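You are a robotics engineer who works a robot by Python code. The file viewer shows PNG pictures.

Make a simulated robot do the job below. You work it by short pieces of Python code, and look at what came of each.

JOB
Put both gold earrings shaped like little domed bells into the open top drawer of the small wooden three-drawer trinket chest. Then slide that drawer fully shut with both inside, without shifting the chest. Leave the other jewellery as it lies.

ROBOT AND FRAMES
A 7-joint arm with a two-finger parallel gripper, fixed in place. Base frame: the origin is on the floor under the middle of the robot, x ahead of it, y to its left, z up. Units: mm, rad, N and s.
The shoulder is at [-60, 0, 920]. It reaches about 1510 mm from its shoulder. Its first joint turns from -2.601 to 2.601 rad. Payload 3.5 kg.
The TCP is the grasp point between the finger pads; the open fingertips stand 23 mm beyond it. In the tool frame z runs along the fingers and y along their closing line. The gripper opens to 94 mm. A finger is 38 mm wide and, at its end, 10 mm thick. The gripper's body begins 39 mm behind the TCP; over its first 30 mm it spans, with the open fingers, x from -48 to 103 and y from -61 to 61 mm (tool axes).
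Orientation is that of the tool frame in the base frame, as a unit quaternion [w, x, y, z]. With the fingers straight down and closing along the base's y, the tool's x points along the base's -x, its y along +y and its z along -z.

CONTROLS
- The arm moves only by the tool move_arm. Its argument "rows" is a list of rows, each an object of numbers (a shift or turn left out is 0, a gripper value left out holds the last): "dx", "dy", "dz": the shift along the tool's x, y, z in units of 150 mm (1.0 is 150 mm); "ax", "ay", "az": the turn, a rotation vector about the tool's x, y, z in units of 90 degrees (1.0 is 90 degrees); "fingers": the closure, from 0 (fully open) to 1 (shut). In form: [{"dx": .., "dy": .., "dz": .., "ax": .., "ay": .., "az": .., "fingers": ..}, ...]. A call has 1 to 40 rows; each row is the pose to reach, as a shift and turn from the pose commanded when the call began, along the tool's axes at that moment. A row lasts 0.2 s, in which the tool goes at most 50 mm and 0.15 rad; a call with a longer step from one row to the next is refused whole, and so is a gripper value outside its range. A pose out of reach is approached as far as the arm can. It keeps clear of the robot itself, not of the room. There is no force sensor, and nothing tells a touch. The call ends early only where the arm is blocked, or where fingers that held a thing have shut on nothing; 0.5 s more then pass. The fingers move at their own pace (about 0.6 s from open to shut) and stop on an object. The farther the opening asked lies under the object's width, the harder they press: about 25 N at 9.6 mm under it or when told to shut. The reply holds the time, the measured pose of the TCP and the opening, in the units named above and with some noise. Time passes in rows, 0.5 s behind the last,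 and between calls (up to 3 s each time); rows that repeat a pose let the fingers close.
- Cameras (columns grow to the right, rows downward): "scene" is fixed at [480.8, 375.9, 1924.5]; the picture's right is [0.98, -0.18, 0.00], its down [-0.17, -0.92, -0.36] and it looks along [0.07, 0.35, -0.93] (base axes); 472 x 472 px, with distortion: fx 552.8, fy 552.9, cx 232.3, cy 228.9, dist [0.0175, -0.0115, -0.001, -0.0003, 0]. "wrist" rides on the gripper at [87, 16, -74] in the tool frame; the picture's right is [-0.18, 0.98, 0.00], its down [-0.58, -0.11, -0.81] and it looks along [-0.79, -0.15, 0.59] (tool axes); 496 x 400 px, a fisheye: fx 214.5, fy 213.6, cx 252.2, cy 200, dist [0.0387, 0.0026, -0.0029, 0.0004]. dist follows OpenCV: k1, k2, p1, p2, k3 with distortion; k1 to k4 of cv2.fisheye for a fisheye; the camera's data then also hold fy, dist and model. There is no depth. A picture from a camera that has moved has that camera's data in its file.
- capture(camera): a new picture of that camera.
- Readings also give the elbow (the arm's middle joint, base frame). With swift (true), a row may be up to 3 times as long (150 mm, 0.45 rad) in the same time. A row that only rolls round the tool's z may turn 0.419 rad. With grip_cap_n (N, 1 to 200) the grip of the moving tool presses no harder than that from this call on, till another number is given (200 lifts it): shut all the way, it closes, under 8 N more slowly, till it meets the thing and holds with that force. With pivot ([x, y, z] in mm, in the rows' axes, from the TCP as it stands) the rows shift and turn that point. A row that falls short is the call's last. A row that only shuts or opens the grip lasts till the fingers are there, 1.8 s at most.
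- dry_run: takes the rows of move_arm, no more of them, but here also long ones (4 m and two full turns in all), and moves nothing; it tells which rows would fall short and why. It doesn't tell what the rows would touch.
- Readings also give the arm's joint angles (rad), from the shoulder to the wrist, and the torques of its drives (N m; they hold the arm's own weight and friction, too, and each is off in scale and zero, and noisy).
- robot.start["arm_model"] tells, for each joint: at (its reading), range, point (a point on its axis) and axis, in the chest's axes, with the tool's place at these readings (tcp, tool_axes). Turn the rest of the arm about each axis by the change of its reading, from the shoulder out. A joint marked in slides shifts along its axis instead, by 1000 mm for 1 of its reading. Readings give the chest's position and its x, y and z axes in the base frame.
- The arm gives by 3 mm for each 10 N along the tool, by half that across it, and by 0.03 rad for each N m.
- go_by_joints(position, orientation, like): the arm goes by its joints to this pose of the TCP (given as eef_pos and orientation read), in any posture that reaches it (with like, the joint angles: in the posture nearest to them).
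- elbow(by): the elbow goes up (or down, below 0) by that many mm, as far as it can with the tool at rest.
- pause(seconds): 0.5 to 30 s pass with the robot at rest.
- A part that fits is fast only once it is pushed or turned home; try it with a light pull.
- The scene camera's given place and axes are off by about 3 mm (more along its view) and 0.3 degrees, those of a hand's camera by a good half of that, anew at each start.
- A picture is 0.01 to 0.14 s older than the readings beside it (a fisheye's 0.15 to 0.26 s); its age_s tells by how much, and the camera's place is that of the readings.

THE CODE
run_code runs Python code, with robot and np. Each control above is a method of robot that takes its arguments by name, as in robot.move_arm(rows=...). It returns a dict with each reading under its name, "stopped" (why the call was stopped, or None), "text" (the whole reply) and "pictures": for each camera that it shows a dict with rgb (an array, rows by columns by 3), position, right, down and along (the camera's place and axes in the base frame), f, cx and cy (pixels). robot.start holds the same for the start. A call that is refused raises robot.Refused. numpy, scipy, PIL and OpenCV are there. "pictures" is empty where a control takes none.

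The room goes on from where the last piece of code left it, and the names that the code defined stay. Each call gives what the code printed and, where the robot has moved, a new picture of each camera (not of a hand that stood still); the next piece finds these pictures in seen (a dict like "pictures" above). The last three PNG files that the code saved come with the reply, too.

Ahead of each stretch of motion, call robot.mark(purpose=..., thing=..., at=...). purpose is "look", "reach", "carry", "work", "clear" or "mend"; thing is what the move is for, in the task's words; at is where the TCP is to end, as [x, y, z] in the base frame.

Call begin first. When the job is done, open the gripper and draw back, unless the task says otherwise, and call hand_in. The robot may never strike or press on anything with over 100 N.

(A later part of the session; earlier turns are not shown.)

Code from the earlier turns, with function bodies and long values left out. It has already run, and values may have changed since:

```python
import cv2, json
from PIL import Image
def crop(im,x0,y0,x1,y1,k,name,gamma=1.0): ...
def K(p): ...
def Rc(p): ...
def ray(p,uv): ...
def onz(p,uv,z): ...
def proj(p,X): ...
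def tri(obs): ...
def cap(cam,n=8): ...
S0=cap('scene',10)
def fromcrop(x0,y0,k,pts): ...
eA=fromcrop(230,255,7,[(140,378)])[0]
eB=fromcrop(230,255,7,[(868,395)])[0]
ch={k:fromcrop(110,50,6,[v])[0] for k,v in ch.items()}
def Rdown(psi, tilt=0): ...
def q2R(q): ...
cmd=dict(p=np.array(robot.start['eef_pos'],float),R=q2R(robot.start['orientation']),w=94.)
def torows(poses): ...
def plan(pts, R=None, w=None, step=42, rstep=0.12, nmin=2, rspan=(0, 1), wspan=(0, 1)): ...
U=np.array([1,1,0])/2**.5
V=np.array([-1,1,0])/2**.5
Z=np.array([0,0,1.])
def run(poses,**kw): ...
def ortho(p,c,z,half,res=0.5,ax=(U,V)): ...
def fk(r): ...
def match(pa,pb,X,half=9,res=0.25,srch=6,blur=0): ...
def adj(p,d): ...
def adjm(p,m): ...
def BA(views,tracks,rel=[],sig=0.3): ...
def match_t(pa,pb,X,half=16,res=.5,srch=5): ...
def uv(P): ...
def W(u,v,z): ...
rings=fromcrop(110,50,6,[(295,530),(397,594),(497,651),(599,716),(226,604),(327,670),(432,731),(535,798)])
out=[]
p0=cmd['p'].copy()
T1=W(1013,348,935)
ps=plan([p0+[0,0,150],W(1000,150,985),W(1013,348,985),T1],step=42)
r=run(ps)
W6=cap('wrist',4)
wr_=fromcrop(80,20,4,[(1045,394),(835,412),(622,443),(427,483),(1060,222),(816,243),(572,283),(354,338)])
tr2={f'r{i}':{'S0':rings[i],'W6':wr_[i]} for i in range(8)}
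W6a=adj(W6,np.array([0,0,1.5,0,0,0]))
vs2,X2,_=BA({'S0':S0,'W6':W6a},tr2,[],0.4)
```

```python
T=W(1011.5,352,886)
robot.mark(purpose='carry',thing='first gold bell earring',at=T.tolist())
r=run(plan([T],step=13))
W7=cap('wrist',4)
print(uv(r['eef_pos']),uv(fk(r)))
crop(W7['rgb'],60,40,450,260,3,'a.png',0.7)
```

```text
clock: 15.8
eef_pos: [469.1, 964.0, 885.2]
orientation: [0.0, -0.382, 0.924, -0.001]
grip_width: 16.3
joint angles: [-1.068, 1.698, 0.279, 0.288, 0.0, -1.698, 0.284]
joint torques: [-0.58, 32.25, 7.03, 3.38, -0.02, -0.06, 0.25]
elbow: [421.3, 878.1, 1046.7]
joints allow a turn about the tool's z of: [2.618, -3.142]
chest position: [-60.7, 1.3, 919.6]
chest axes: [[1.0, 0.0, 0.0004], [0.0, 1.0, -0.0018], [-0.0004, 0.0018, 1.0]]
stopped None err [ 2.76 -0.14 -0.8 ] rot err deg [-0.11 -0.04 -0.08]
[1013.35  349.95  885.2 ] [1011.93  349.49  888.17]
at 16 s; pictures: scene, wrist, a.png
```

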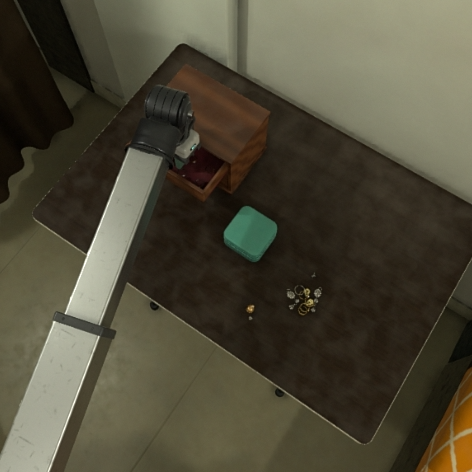

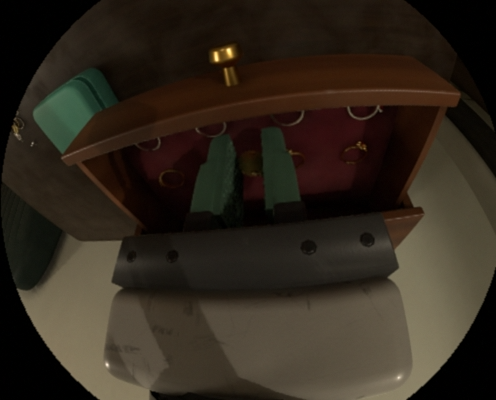

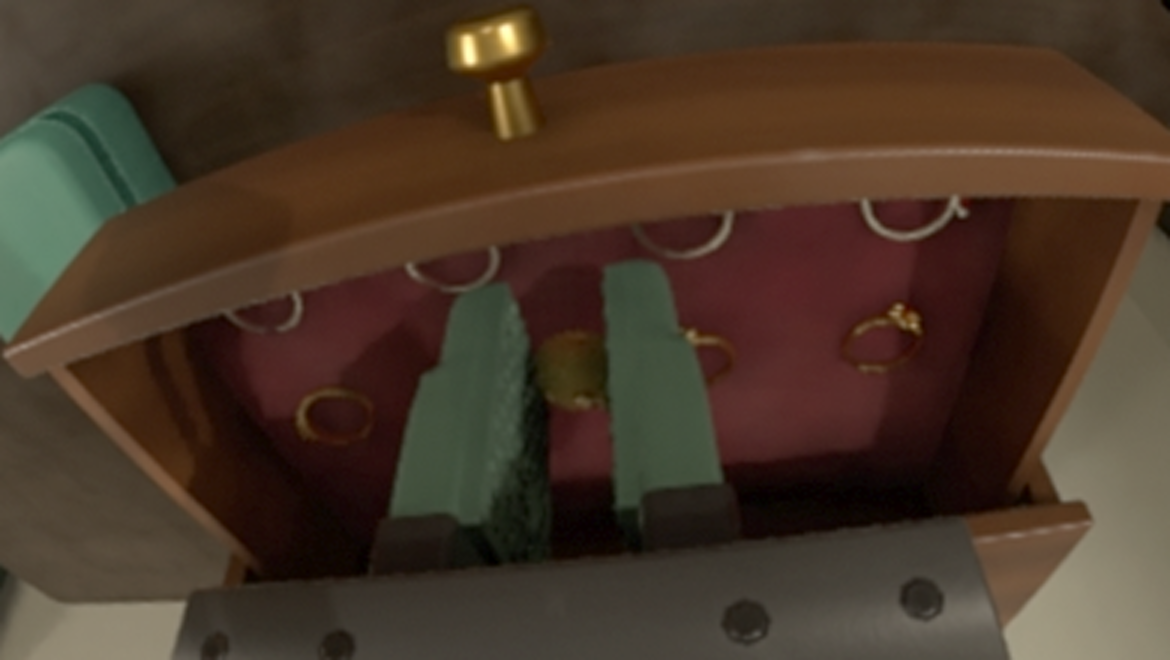

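```python
for k,q in {'r0':(882,343),'r3':(335,417),'_knob':(496,44),'_DTR':(4,354),'_TFL':(1090,519)}.items():
    tr2[k]['W7']=fromcrop(60,40,3,[q])[0]
tr2['_DTL']['W7']=np.array([460.5,94.5])
vs2,X2,_=BA({'S0':S0,'W6':W6a,'W7':adj(W7,np.array([0,0,2.5,0,0,0]))},tr2,[],0.4)
print(uv(vs2['W7']['position']-cmd['R'].apply([86.5,15.7,-73.4])),W7['age_s'],W6['age_s'])
for z in (850,853,856,859):
    print(z,[np.linalg.norm(onz(p,tr2['r0'][n],z)-onz(p,tr2['r3'][n],z)).round(1) for n,p in (('S0',S0),('W6',W6),('W7',W7))])
crop(W7['rgb'],170,100,340,230,7,'b.png',0.55)
```

```text
cost 6.12137692542616 mount [-0.16 -0.12  0.22] [ 0.02  0.01 -0.05]
S0 [-0.55  0.2   1.96] [ 0.17  0.1  -0.06]
W6 [-0.08 -0.35 -1.28] [-0.07  0.01  0.01]
W7 [0.14 0.33 1.2 ] [ 0.05 -0.01  0.01]
r0 [ 434.42 1028.35  852.64] [1.96 2.78 3.04] uv 1034.3 420.0
r1 [467.21 995.48 852.22] [2.15 2.48 3.42] uv 1034.3 373.5
r2 [499.11 962.07 854.53] [2.16 2.06 2.75] uv 1033.2 327.4
r3 [531.44 929.39 855.82] [2.15 1.92 2.35] uv 1033.0 281.4
r4 [405.47 994.47 863.58] [ 1.88  6.64 11.42] uv 989.9 416.5
r5 [437.98 965.28 858.48] [2.01 2.3  3.95] uv 992.3 372.9
r6 [470.85 933.8  856.4 ] [2.03 1.93 2.82] uv 993.2 327.4
r7 [503.41 901.19 856.55] [2.06 1.89 2.47] uv 993.2 281.3
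_TFL [ 415.   1072.63  898.49] [1.96 3.82 2.76] uv 1051.9 465.0
_TFR [574.3  911.83 902.84] [2.9  2.07 2.63] uv 1050.9 238.7
_DTL [363.16 999.74 892.27] [2.09 3.04 3.15] uv 963.7 450.1
_DTR [504.64 859.51 892.52] [2.35 1.99 2.38] uv 964.6 250.9
_knob [423.96 919.25 872.43] [2.04 1.88 4.21] uv 949.8 350.2
[1014.06  350.39  890.38] 0.26 0.243
850 [np.float64(137.0), np.float64(142.9), np.float64(139.8)]
853 [np.float64(136.7), np.float64(140.2), np.float64(136.0)]
856 [np.float64(136.3), np.float64(137.5), np.float64(132.2)]
859 [np.float64(135.9), np.float64(134.9), np.float64(128.4)]
at 16 s; pictures: b.png
```

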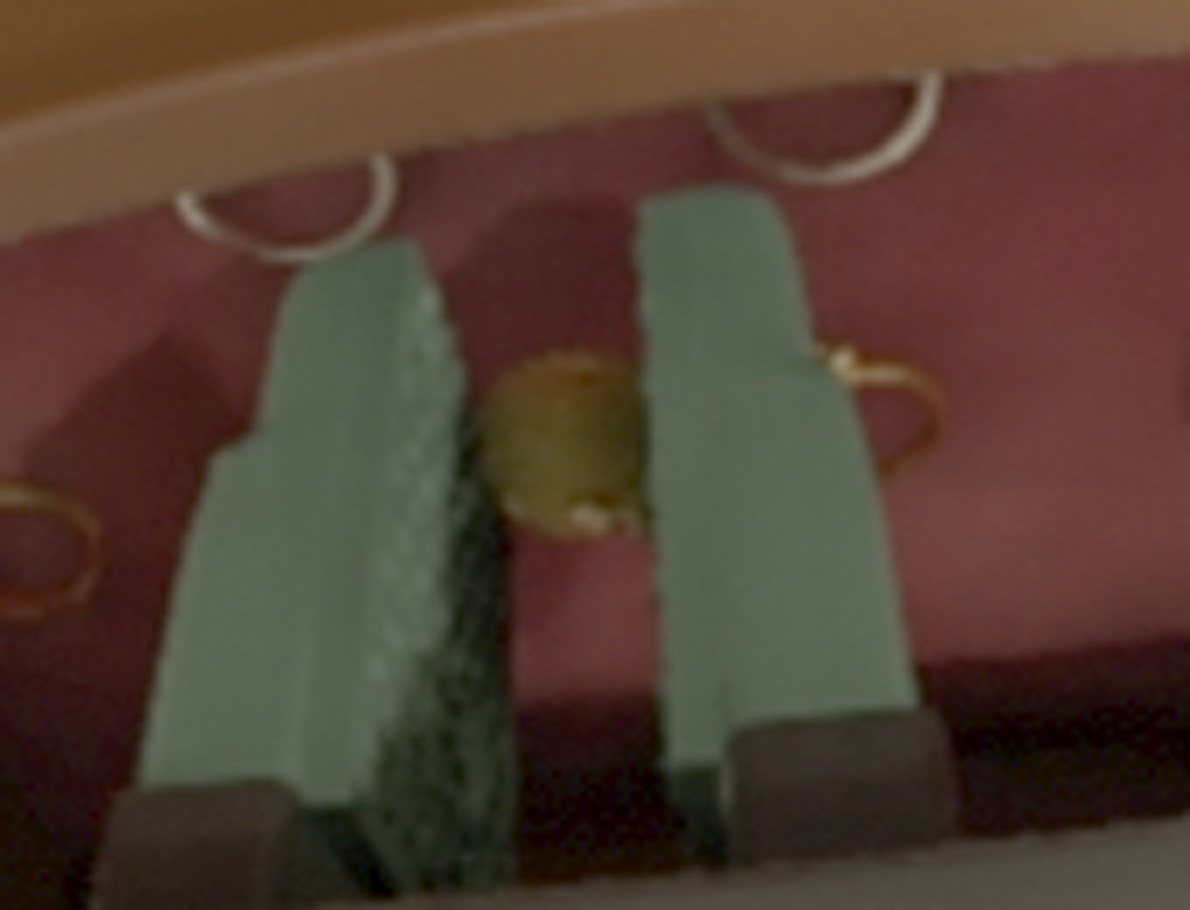

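```python
T=W(1011.5,352,883)
robot.mark(purpose='carry',thing='first gold bell earring',at=T.tolist())
r=run([(T,cmd['R'],0),(T,cmd['R'],26)])
W8=cap('wrist',4)
print(uv(r['eef_pos']),uv(fk(r)))
crop(W8['rgb'],60,40,450,260,3,'a.png',0.6)
```

```text
clock: 16.5
eef_pos: [469.6, 963.3, 881.9]
orientation: [-0.001, -0.383, 0.924, -0.002]
grip_width: 26.1
joint angles: [-1.068, 1.695, 0.279, 0.288, -0.002, -1.695, 0.284]
joint torques: [0.12, 31.45, 5.9, 3.21, -0.06, -0.17, 0.11]
elbow: [421.8, 875.6, 1047.9]
joints allow a turn about the tool's z of: [2.618, -3.142]
chest position: [-60.7, 1.3, 919.6]
chest axes: [[1.0, 0.0, 0.0004], [0.0, 1.0, -0.0018], [-0.0004, 0.0018, 1.0]]
stopped None err [ 3.26 -0.84 -1.1 ] rot err deg [-0.26  0.02  0.03]
[1013.21  349.1   881.9 ] [1012.43  349.27  884.87]
at 17 s; pictures: scene, wrist, a.png
```

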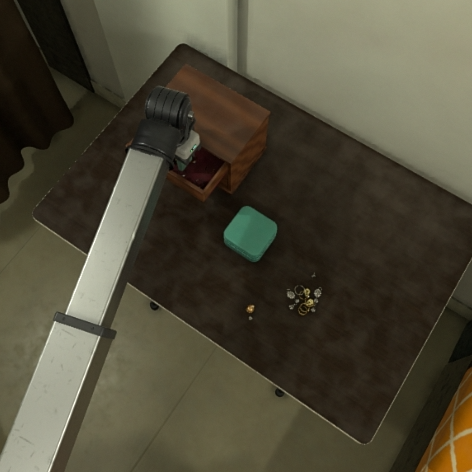

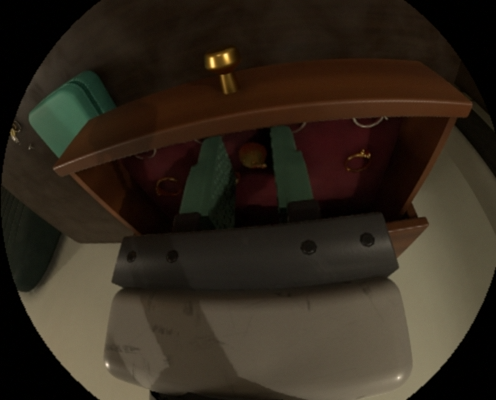

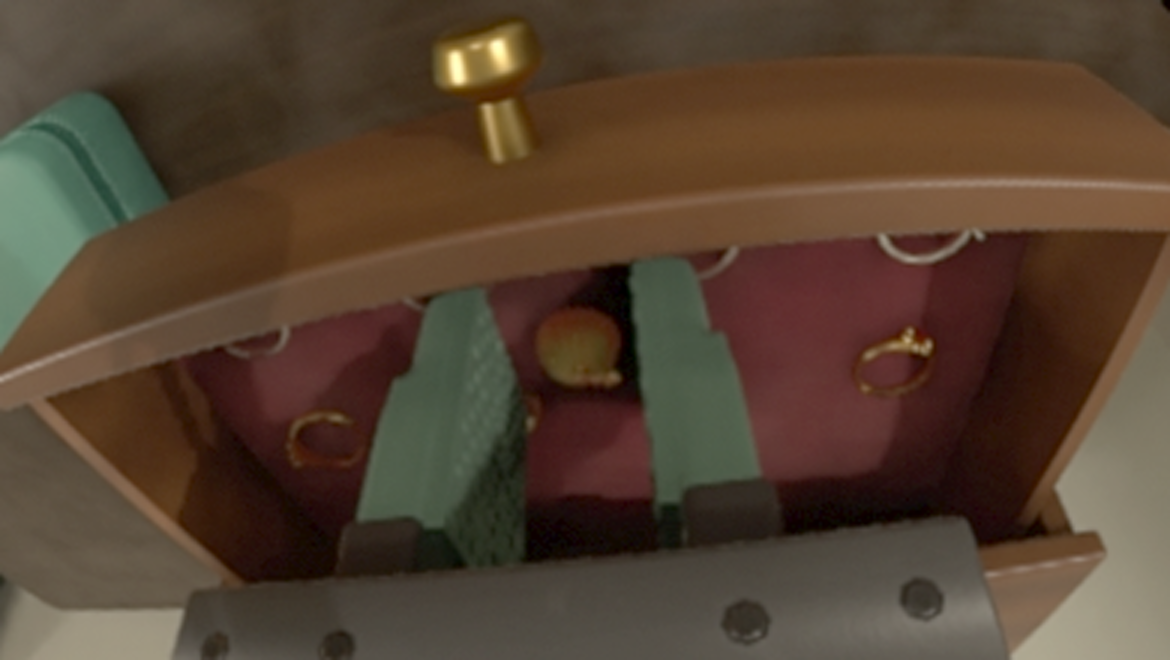

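```python
p0=cmd['p'].copy(); TA=np.array([564.5,634.5,800])
ps=plan([p0+[0,0,95],p0+[0,0,95]+(TA-p0)*[.45,.45,0],[TA[0],TA[1],930],TA],Rdown(82),40,step=42,rspan=(0.25,0.9),wspan=(0.25,0.6))
for p,_,_ in ps: print(uv(p),end=' ')
robot.mark(purpose='reach',thing='second gold bell earring',at=[564.5,634.5,764])
r=run(ps)
W9=cap('wrist',4)
print(fk(r),W9['age_s'])
crop(W9['rgb'],170,60,340,200,7,'a.png',0.7)
```

```text
[1011.48  351.96  887.72] [1011.1   351.25  901.84] [1009.14  347.63  925.03] [1002.23  334.86  954.42] [986.42 305.66 975.1 ] [967.46 270.6  977.77] [948.42 235.42 975.17] [929.5  200.46 970.03] [910.74 165.79 962.74] [892.16 131.45 953.64] [874.75  99.26 937.69] [861.11  74.06 909.98] [852.75  58.61 874.44] [849.2   52.05 842.32] [848.07  49.96 818.86] [847.84  49.53 804.72] [847.82  49.5  800.  ] clock: 20.2
eef_pos: [564.8, 632.9, 798.7]
orientation: [0.0, -0.656, 0.755, 0.0]
grip_width: 40.3
joint angles: [-0.791, 1.63, 0.171, 0.18, 0.002, -1.63, -0.641]
joint torques: [-0.32, 26.02, 2.63, 2.64, -0.03, -0.12, 0.24]
elbow: [496.5, 560.8, 963.9]
joints allow a turn about the tool's z of: [3.491, -2.269]
chest position: [-60.7, 0.8, 919.6]
chest axes: [[1.0, -0.0001, 0.0003], [0.0001, 1.0, -0.0013], [-0.0003, 0.0013, 1.0]]
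stopped None err [ 0.3 -1.6 -1.3] rot err deg [-0.    0.   -0.03]
[564.61 632.6  801.06] 0.258
at 20 s; pictures: scene, wrist, a.png
```

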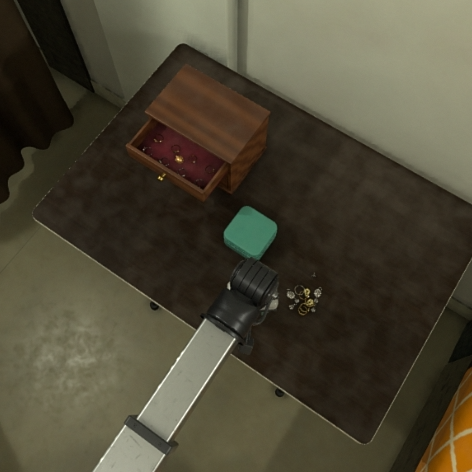

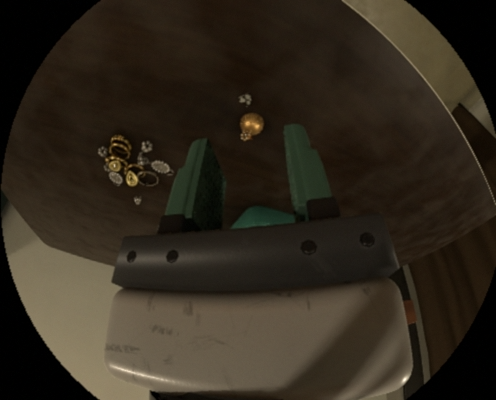

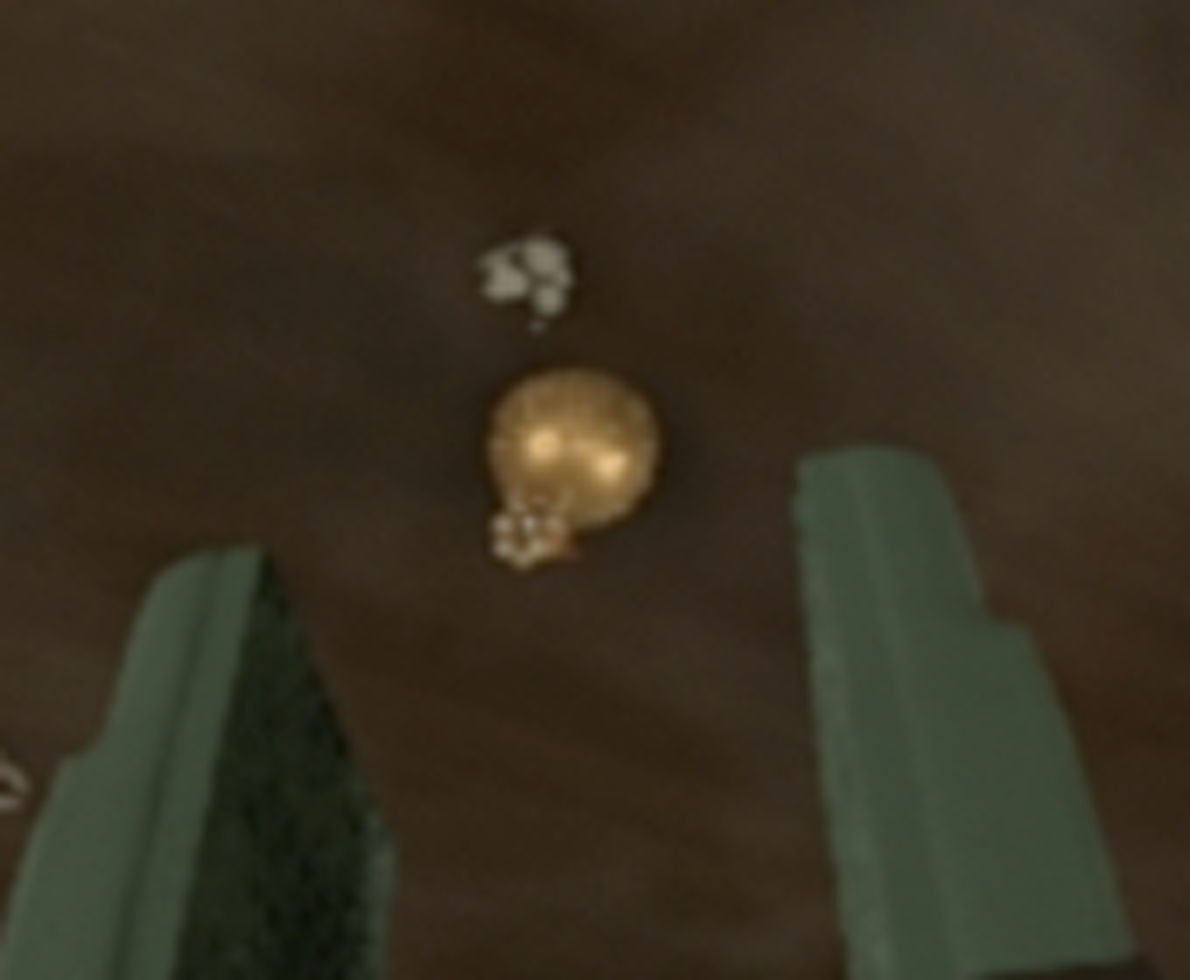

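```python
tc9=W9['position']-cmd['R'].apply([87,16,-74])
dA=cmd['R'].inv().apply(onz(W9,fromcrop(170,60,7,[(574,448)])[0],741)-tc9); dS=cmd['R'].inv().apply(onz(W9,fromcrop(170,60,7,[(527,275)])[0],740)-tc9)
print(dA,dS)
t=cmd['p']+cmd['R'].apply([dA[0]-2.5,dA[1]+1.2,0]); t[2]=764.6
robot.mark(purpose='reach',thing='second gold bell earring',at=t.tolist())
r=run(plan([t],None,33,step=13))
W10=cap('wrist',4)
crop(W10['rgb'],170,100,340,230,7,'a.png',0.6)
```

```text
[ 1.73 -0.62 58.8 ] [21.84 -1.33 59.8 ]
clock: 21.5
eef_pos: [565.1, 634.9, 764.6]
orientation: [-0.001, -0.656, 0.755, -0.001]
grip_width: 34.3
joint angles: [-0.792, 1.592, 0.171, 0.18, 0.0, -1.592, -0.637]
joint torques: [0.36, 25.39, -0.04, 1.29, -0.03, -0.1, 0.19]
elbow: [496.5, 566.6, 936.7]
joints allow a turn about the tool's z of: [3.491, -2.269]
chest position: [-60.7, 0.8, 919.6]
chest axes: [[1.0, 0.0, 0.0003], [0.0, 1.0, -0.0013], [-0.0003, 0.0013, 1.0]]
stopped None err [ 1.07 -0.44  0.  ] rot err deg [-0.16  0.01 -0.03]
at 21 s; pictures: scene, wrist, a.png
```

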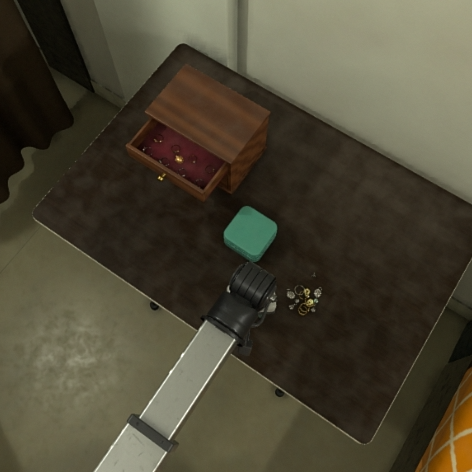

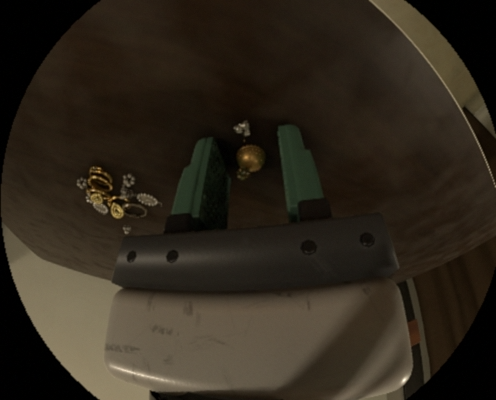

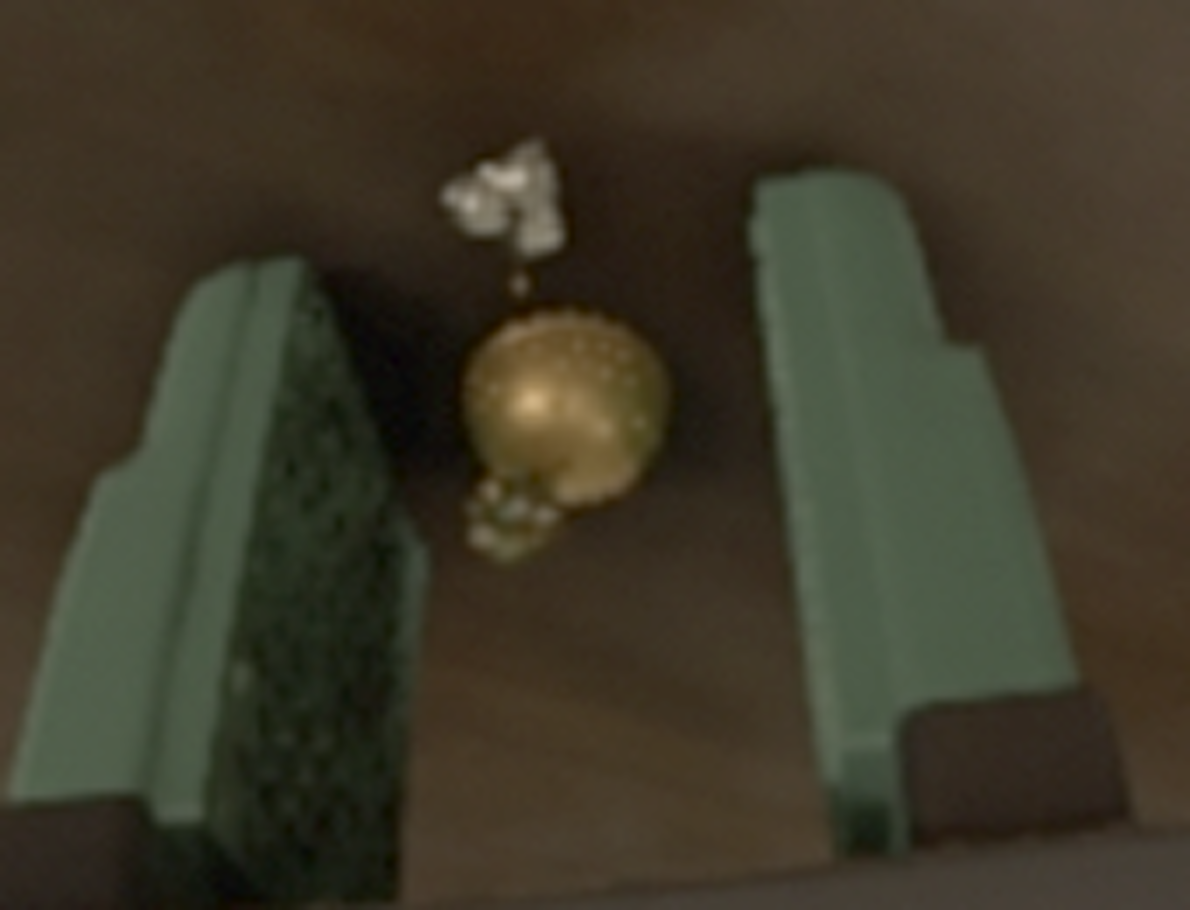

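```python
t=cmd['p'].copy()
robot.mark(purpose='reach',thing='second gold bell earring',at=t.tolist())
r=run([(t,cmd['R'],0)],grip_cap_n=7)
W11=cap('wrist',4)
crop(W11['rgb'],170,100,340,230,7,'a.png',0.6)
```

```text
clock: 23.2
eef_pos: [563.5, 636.0, 763.5]
orientation: [0.0, -0.656, 0.755, -0.002]
grip_width: 16.0
joint angles: [-0.794, 1.592, 0.171, 0.18, -0.002, -1.59, -0.635]
joint torques: [-0.81, 25.53, -0.13, 1.09, -0.05, -0.15, 0.21]
elbow: [492.9, 566.8, 935.4]
joints allow a turn about the tool's z of: [3.491, -2.269]
chest position: [-60.7, 0.8, 919.6]
chest axes: [[1.0, 0.0, 0.0003], [0.0, 1.0, -0.0013], [-0.0003, 0.0013, 1.0]]
stopped None err [-0.53  0.66 -1.1 ] rot err deg [-0.17 -0.15 -0.03]
at 23 s; pictures: scene, wrist, a.png
```

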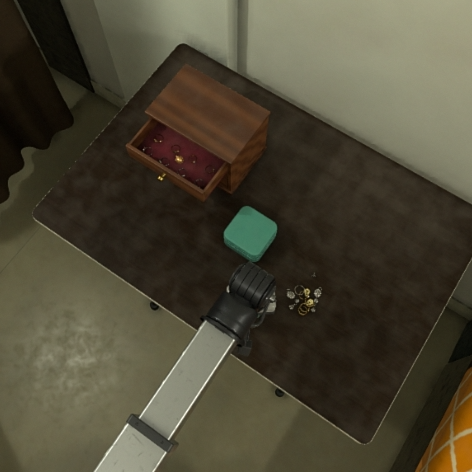

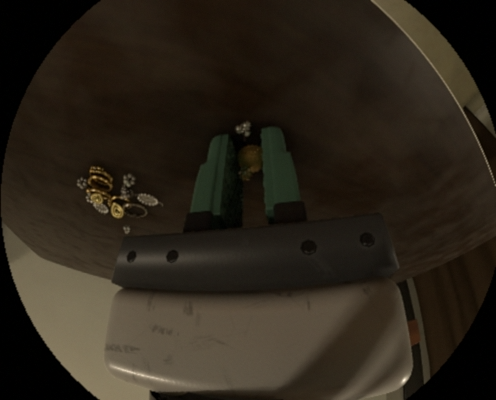

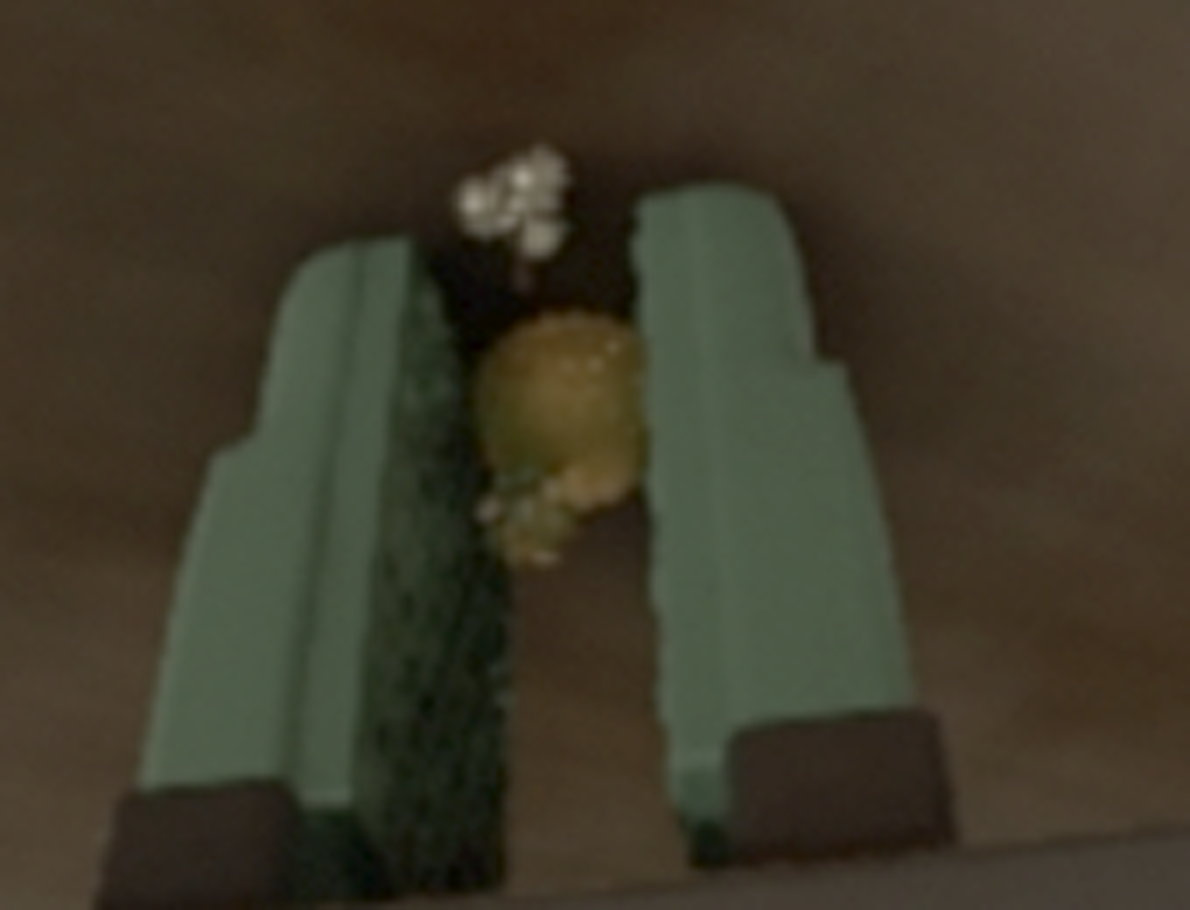

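```python
p0=cmd['p'].copy(); T=W(1013,305.5,882)
ps=plan([p0+[0,0,170],W(960,225,985),W(1013,305.5,985),W(1013,305.5,915),T],Rdown(45),None,step=32,rspan=(0.1,0.7))
for p,_,_ in ps: print(uv(p),end=' ')
robot.mark(purpose='carry',thing='second gold bell earring',at=T.tolist())
r=run(ps)
W12=cap('wrist',4)
print(uv(r['eef_pos']),uv(fk(r)))
crop(W12['rgb'],60,40,450,260,3,'a.png',0.6)
```

```text
[848.09  50.43 767.27] [848.14  50.51 775.29] [848.38  50.89 788.64] [849.08  51.97 807.3 ] [850.68  54.48 831.15] [853.98  59.62 859.71] [859.5   68.24 888.65] [867.74  81.09 915.25] [879.11  98.83 937.49] [893.3  120.95 953.22] [909.15 145.68 962.07] [925.34 170.88 968.91] [941.63 196.19 975.07] [958.06 221.62 980.28] [974.67 247.2  983.98] [991.51 272.85 984.65] [1007.27  296.79  974.98] [1013.    305.5   948.79] [1013.    305.5   924.75] [1013.    305.5   906.05] [1013.    305.5   892.69] [1013.    305.5   884.67] [1013.   305.5  882. ] clock: 28.2
eef_pos: [502.5, 931.9, 881.6]
orientation: [0.002, -0.381, 0.925, 0.002]
grip_width: 15.9
joint angles: [-1.026, 1.695, 0.274, 0.281, 0.0, -1.689, 0.244]
joint torques: [-1.88, 31.09, 6.48, 2.9, 0.03, -0.11, 0.27]
elbow: [451.9, 844.7, 1043.6]
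joints allow a turn about the tool's z of: [2.618, -3.142]
chest position: [-60.7, 1.2, 919.6]
chest axes: [[1.0, 0.0, 0.0004], [0.0, 1.0, -0.0017], [-0.0004, 0.0017, 1.0]]
stopped None err [ 2.22 -0.42 -0.4 ] rot err deg [ 0.3  -0.12 -0.23]
[1014.27  303.63  881.6 ] [1013.64  302.37  883.52]
at 28 s; pictures: scene, wrist, a.png
```

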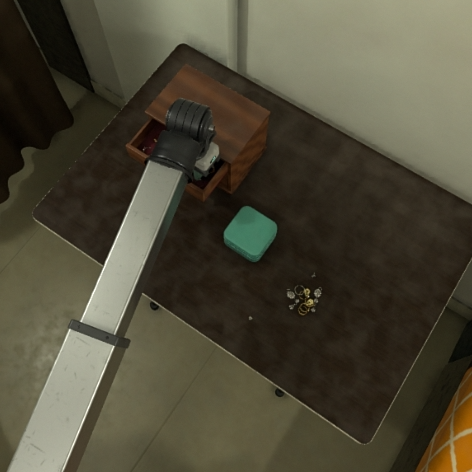

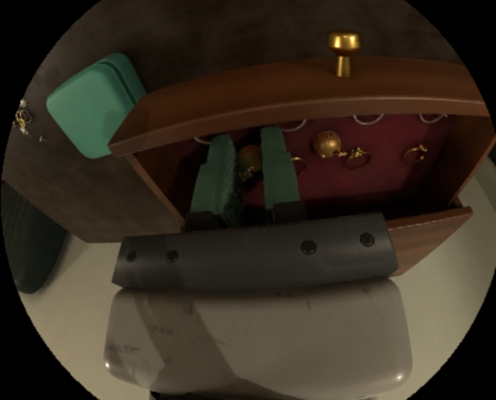

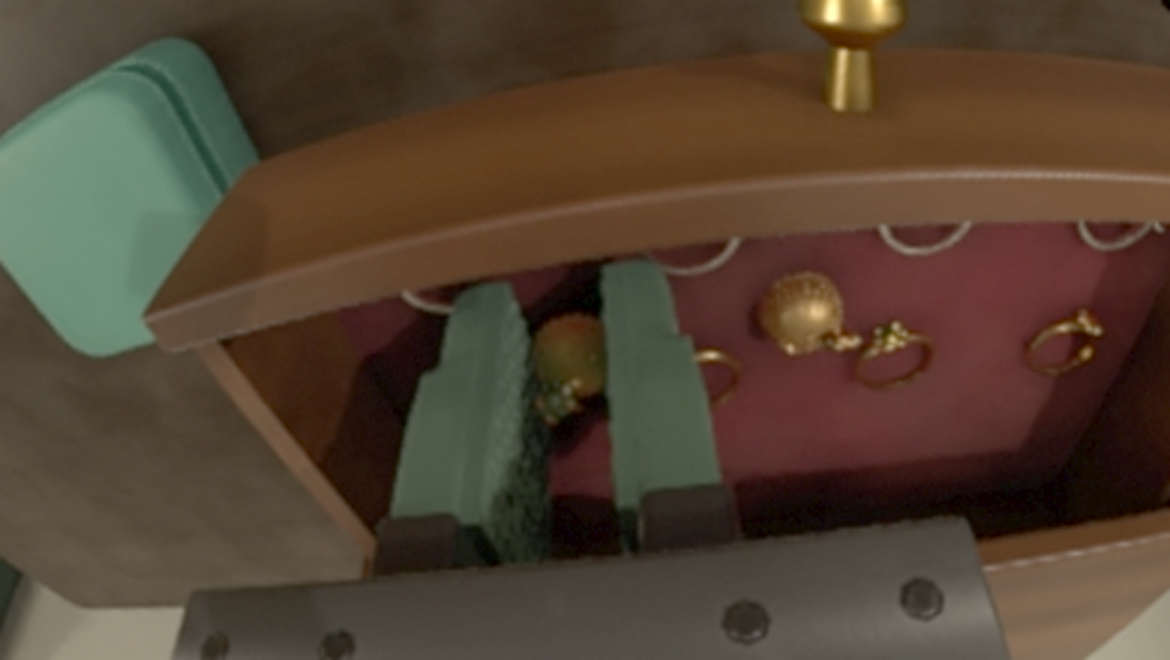

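```python
robot.mark(purpose='clear',thing='second gold bell earring',at=T.tolist())
r=run([(T,cmd['R'],27)])
W13=cap('wrist',4)
print(uv(r['eef_pos']),uv(fk(r)))
crop(W13['rgb'],96,10,496,280,3,'a.png',0.6)
crop(W8['rgb'],36,10,486,280,3,'b.png',0.6)
```

```text
clock: 28.8
eef_pos: [502.0, 931.9, 881.6]
orientation: [0.002, -0.381, 0.925, 0.002]
grip_width: 27.0
joint angles: [-1.026, 1.695, 0.274, 0.281, 0.0, -1.689, 0.244]
joint torques: [-0.93, 29.7, 4.85, 1.68, -0.03, -0.22, 0.25]
elbow: [449.4, 846.3, 1041.7]
joints allow a turn about the tool's z of: [2.618, -3.142]
chest position: [-60.7, 1.1, 919.6]
chest axes: [[1.0, 0.0, 0.0004], [0.0, 1.0, -0.0017], [-0.0004, 0.0017, 1.0]]
stopped None err [ 1.72 -0.42 -0.4 ] rot err deg [ 0.3  -0.12 -0.23]
[1013.92  303.99  881.6 ] [1013.57  302.3   883.52]
at 29 s; pictures: scene, wrist, a.png, b.png
```

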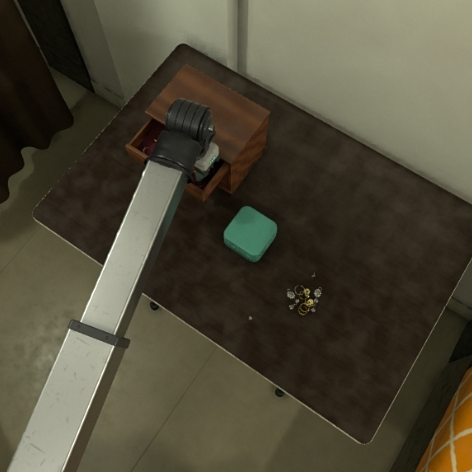

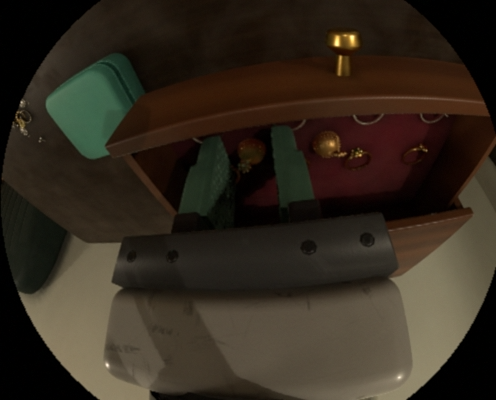

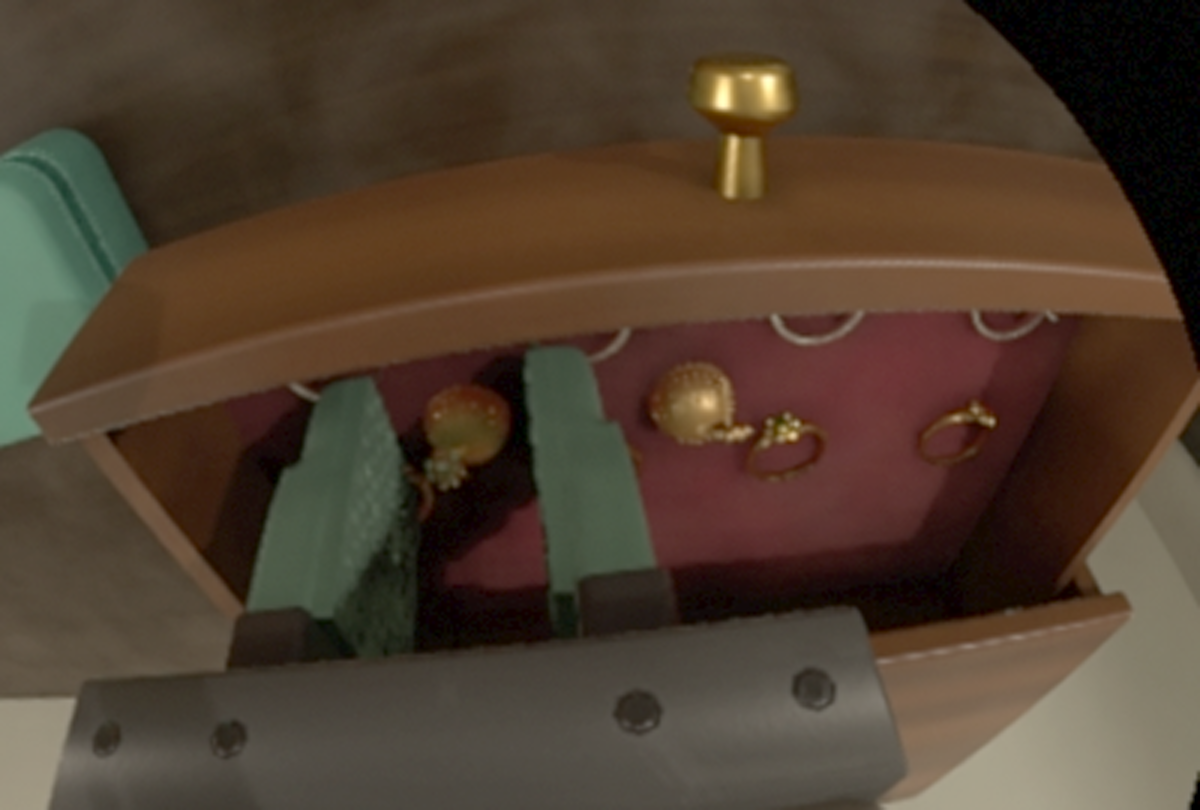

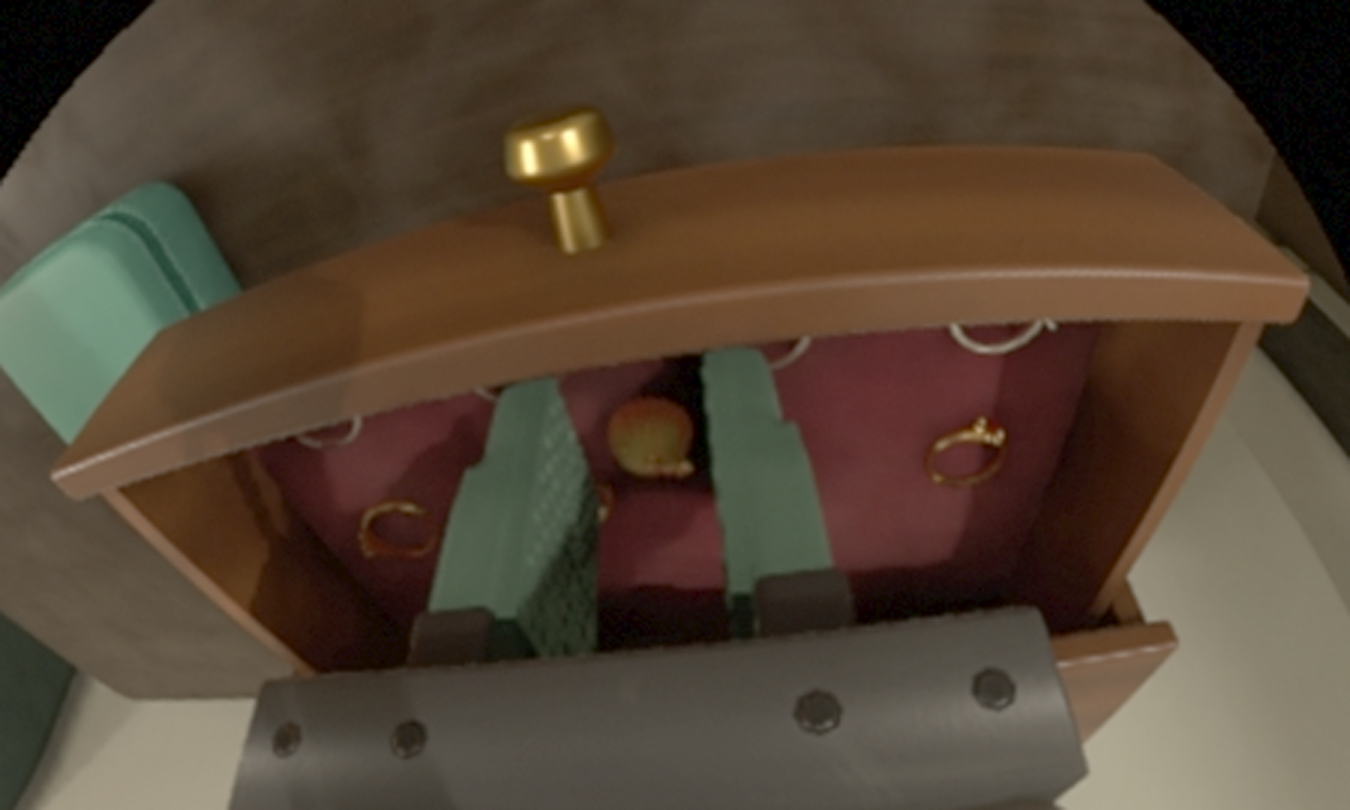

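```python
f13=lambda q: fromcrop(96,10,3,[q])[0]; f8=lambda q: fromcrop(36,10,3,[q])[0]; f6=lambda q: fromcrop(80,20,4,[q])[0]
tr3={k:dict(v) for k,v in tr2.items()}
add={'r0':((956,437),(964,457)),'_knob':((744,94),(559,150)),'_DTR':((29,408),(53,472)),'_TFL':((1131,612),(1177,643))}
for k,(a,b) in add.items(): tr3[k]['W13']=f13(a); tr3[k]['W8']=f8(b)
tr3['r1']['W13']=f13((785,450)); tr3['r3']['W8']=f8((400,530)); tr3['_DTL']['W8']=f8((1308,283))
tr3['_DBR']={'W13':f13((133,258)),'W8':f8((162,331)),'S0':ch['DBR']}
tr3['_DTRin']={'W13':f13((50,443)),'W8':f8((76,499)),'W6':f6((97,386))}
tr3['_bell']={'W13':f13((692,402)),'W8':f8((650,437))}
tr3['_belltop']={'W13':f13((748,433)),'W8':f8((690,467))}
tr3['_stem']={'W13':f13((741,190)),'W8':f8((582,240)),'W6':f6((653,132))}
tr3['_carcL']={'W13':f13((1083,562)),'W8':f8((1124,580))}
vs3,X3,_=BA({'S0':S0,'W6':W6a,'W7':adj(W7,np.array([0,0,3.5,0,0,0])),'W8':W8,'W13':W13},tr3,[],0.4)
print('top edge',uv(onz(vs3['W6'],[f6((252,714)),f6((440,680)),f6((880,625)),f6((1297,583))],901)))
print('front edge',uv(onz(vs3['W8'],[f8((53,472)),f8((400,345)),f8((700,293)),f8((1000,272)),f8((1308,283))],892)))
print('knob end',uv(onz(vs3['W8'],f8((553,112)),868)))
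crop(S0['rgb'],195,150,255,205,18,'a.png',0.55)
```

```text
cost 11.596448234773625 mount [-0.21 -0.09  0.21] [ 0.04 -0.01 -0.02]
S0 [-0.67  0.33  1.62] [ 0.17  0.12 -0.01]
W6 [-0.78 -0.56 -1.08] [-0.06  0.03  0.01]
W7 [-0.62  0.17  0.76] [ 0.09  0.03 -0.02]
W8 [ 0.5  -0.15  0.15] [-0.02  0.   -0.01]
W13 [0.97 0.5  0.11] [-0.01 -0.05  0.01]
r0 [ 433.07 1026.22  855.24] [1.82 2.32 2.33] uv 1031.9 419.4
r1 [466.12 994.61 853.6 ] [1.88 2.16 2.38] uv 1032.9 373.7
r2 [498.05 961.62 855.19] [2.05 1.98 2.59] uv 1032.1 327.8
r3 [530.39 929.13 856.32] [2.03 1.83 2.16] uv 1032.0 281.9
r4 [404.66 992.64 866.64] [ 1.8   6.31 10.77] uv 988.0 415.8
r5 [437.05 964.77 859.38] [1.91 2.22 3.73] uv 991.2 373.2
r6 [469.89 933.45 856.99] [1.94 1.86 2.67] uv 992.3 327.8
r7 [502.42 900.91 857.  ] [1.96 1.81 2.34] uv 992.3 281.8
_TFL [ 414.26 1070.56  900.42] [1.84 3.11 2.22] uv 1049.9 464.1
_TFR [573.21 911.5  903.18] [2.82 2.01 2.55] uv 1049.9 239.2
_DTL [362.69 998.93 893.4 ] [1.95 2.65 2.55] uv 962.8 449.9
_DTR [503.36 859.14 892.94] [2.18 1.84 2.15] uv 963.4 251.6
_knob [423.43 919.16 872.05] [1.77 1.79 2.27] uv 949.3 350.5
_DBR [503.99 858.44 849.02] [2.27 1.9  2.65] uv 963.4 250.6
_DTRin [508.29 863.36 893.28] [2.76 1.93 2.5 ] uv 969.9 251.1
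_bell [470.28 964.79 855.68] [2.21 2.34 2.94] uv 1014.7 349.7
_belltop [463.54 969.54 867.67] [2.1  2.35 2.68] uv 1013.3 357.8
_stem [433.02 928.35 872.51] [1.8  1.83 2.34] uv 962.6 350.3
_carcL [ 419.79 1068.84  881.62] [1.92 5.96 3.24] uv 1052.6 458.9
top edge [[1052.33  236.71  901.  ]
 [1049.9   287.04  901.  ]
 [1049.77  375.85  901.  ]
 [1049.39  463.67  901.  ]]
front edge [[963.51 249.73 892.  ]
 [961.9  329.08 892.  ]
 [962.96 365.28 892.  ]
 [963.54 400.14 892.  ]
 [963.53 451.66 892.  ]]
knob end [944.98 350.39 868.  ]
at 29 s; pictures: a.png
```

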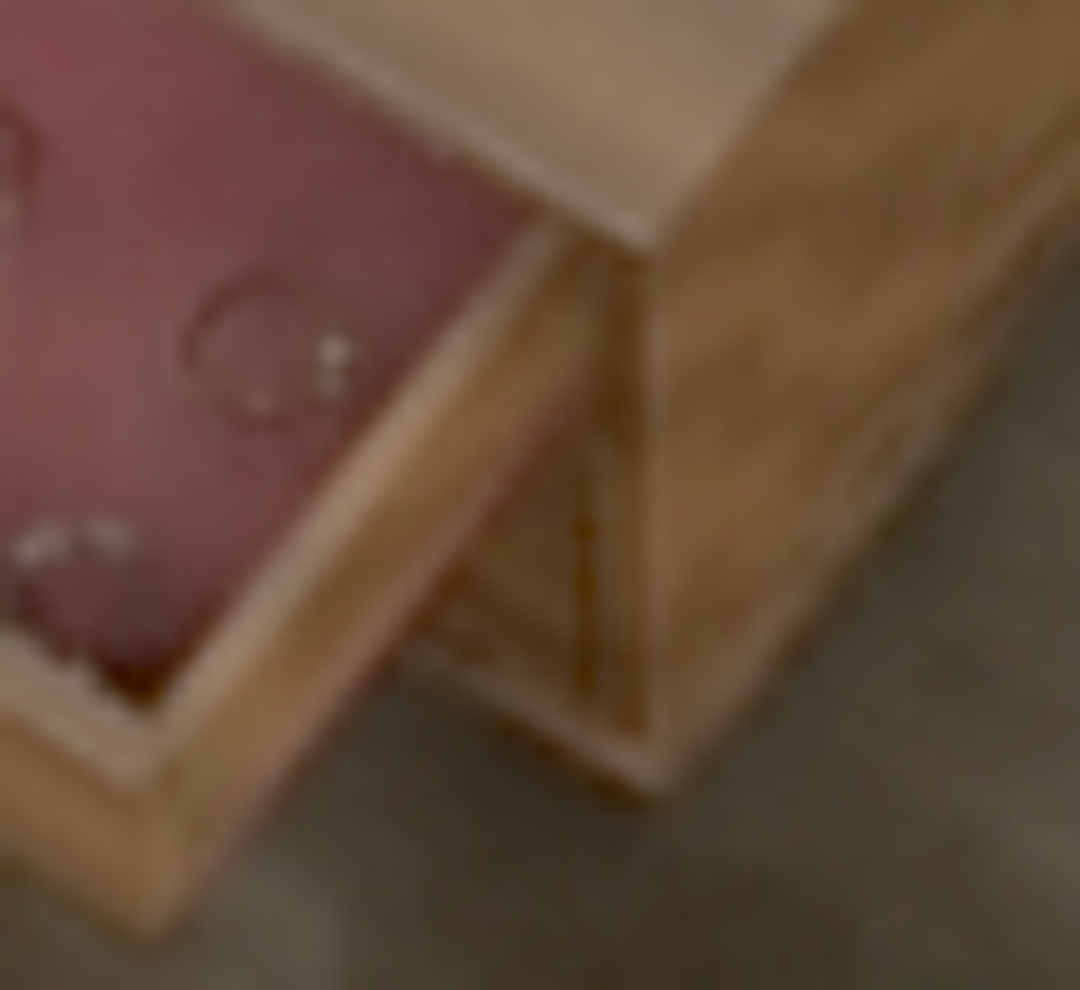

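```python
T=W(917,352,882)
ps=plan([W(1013,305.5,945),W(965,329,950),W(908,352,945),W(910,352,895),T],None,0,step=27,wspan=(0.22,0.55))
for p,_,w in ps: print(uv(p),round(w),end=' ')
robot.mark(purpose='reach',thing='knob of the top drawer',at=T.tolist())
r=run(ps,grip_cap_n=20)
W14=cap('wrist',4);S14=cap('scene',6)
print(uv(r['eef_pos']),uv(fk(r)))
crop(W14['rgb'],60,40,450,260,3,'a.png',0.6)
crop(S14['rgb'],110,50,290,220,6,'b.png',0.7)
```

```text
[1012.96  305.52  886.84] 27 [1012.33  305.83  901.32] 27 [1008.62  307.65  924.79] 27 [995.04 314.29 945.72] 19 [971.31 325.6  948.65] 9 [946.94 336.22 948.26] 0 [922.71 346.1  944.27] 0 [909.04 351.92 924.07] 0 [911.04 352.   900.32] 0 [914.95 352.   886.38] 0 [917. 352. 882.] 0 clock: 31.3
eef_pos: [400.8, 896.5, 880.6]
orientation: [-0.002, -0.381, 0.925, 0.0]
grip_width: 0.0
joint angles: [-1.094, 1.703, 0.234, 0.241, 0.003, -1.703, 0.312]
joint torques: [-0.09, 30.21, 6.38, 3.83, 0.06, -0.1, 0.2]
elbow: [354.9, 805.0, 1039.2]
joints allow a turn about the tool's z of: [2.618, -3.316]
chest position: [-60.8, 1.2, 919.6]
chest axes: [[1.0, 0.0001, 0.0004], [-0.0001, 1.0, -0.0017], [-0.0004, 0.0017, 1.0]]
stopped None err [ 1.28 -0.82 -1.4 ] rot err deg [-0.09  0.21 -0.23]
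[917.33 350.51 880.6 ] [915.72 349.45 881.66]
at 31 s; pictures: scene, wrist, a.png, b.png
```

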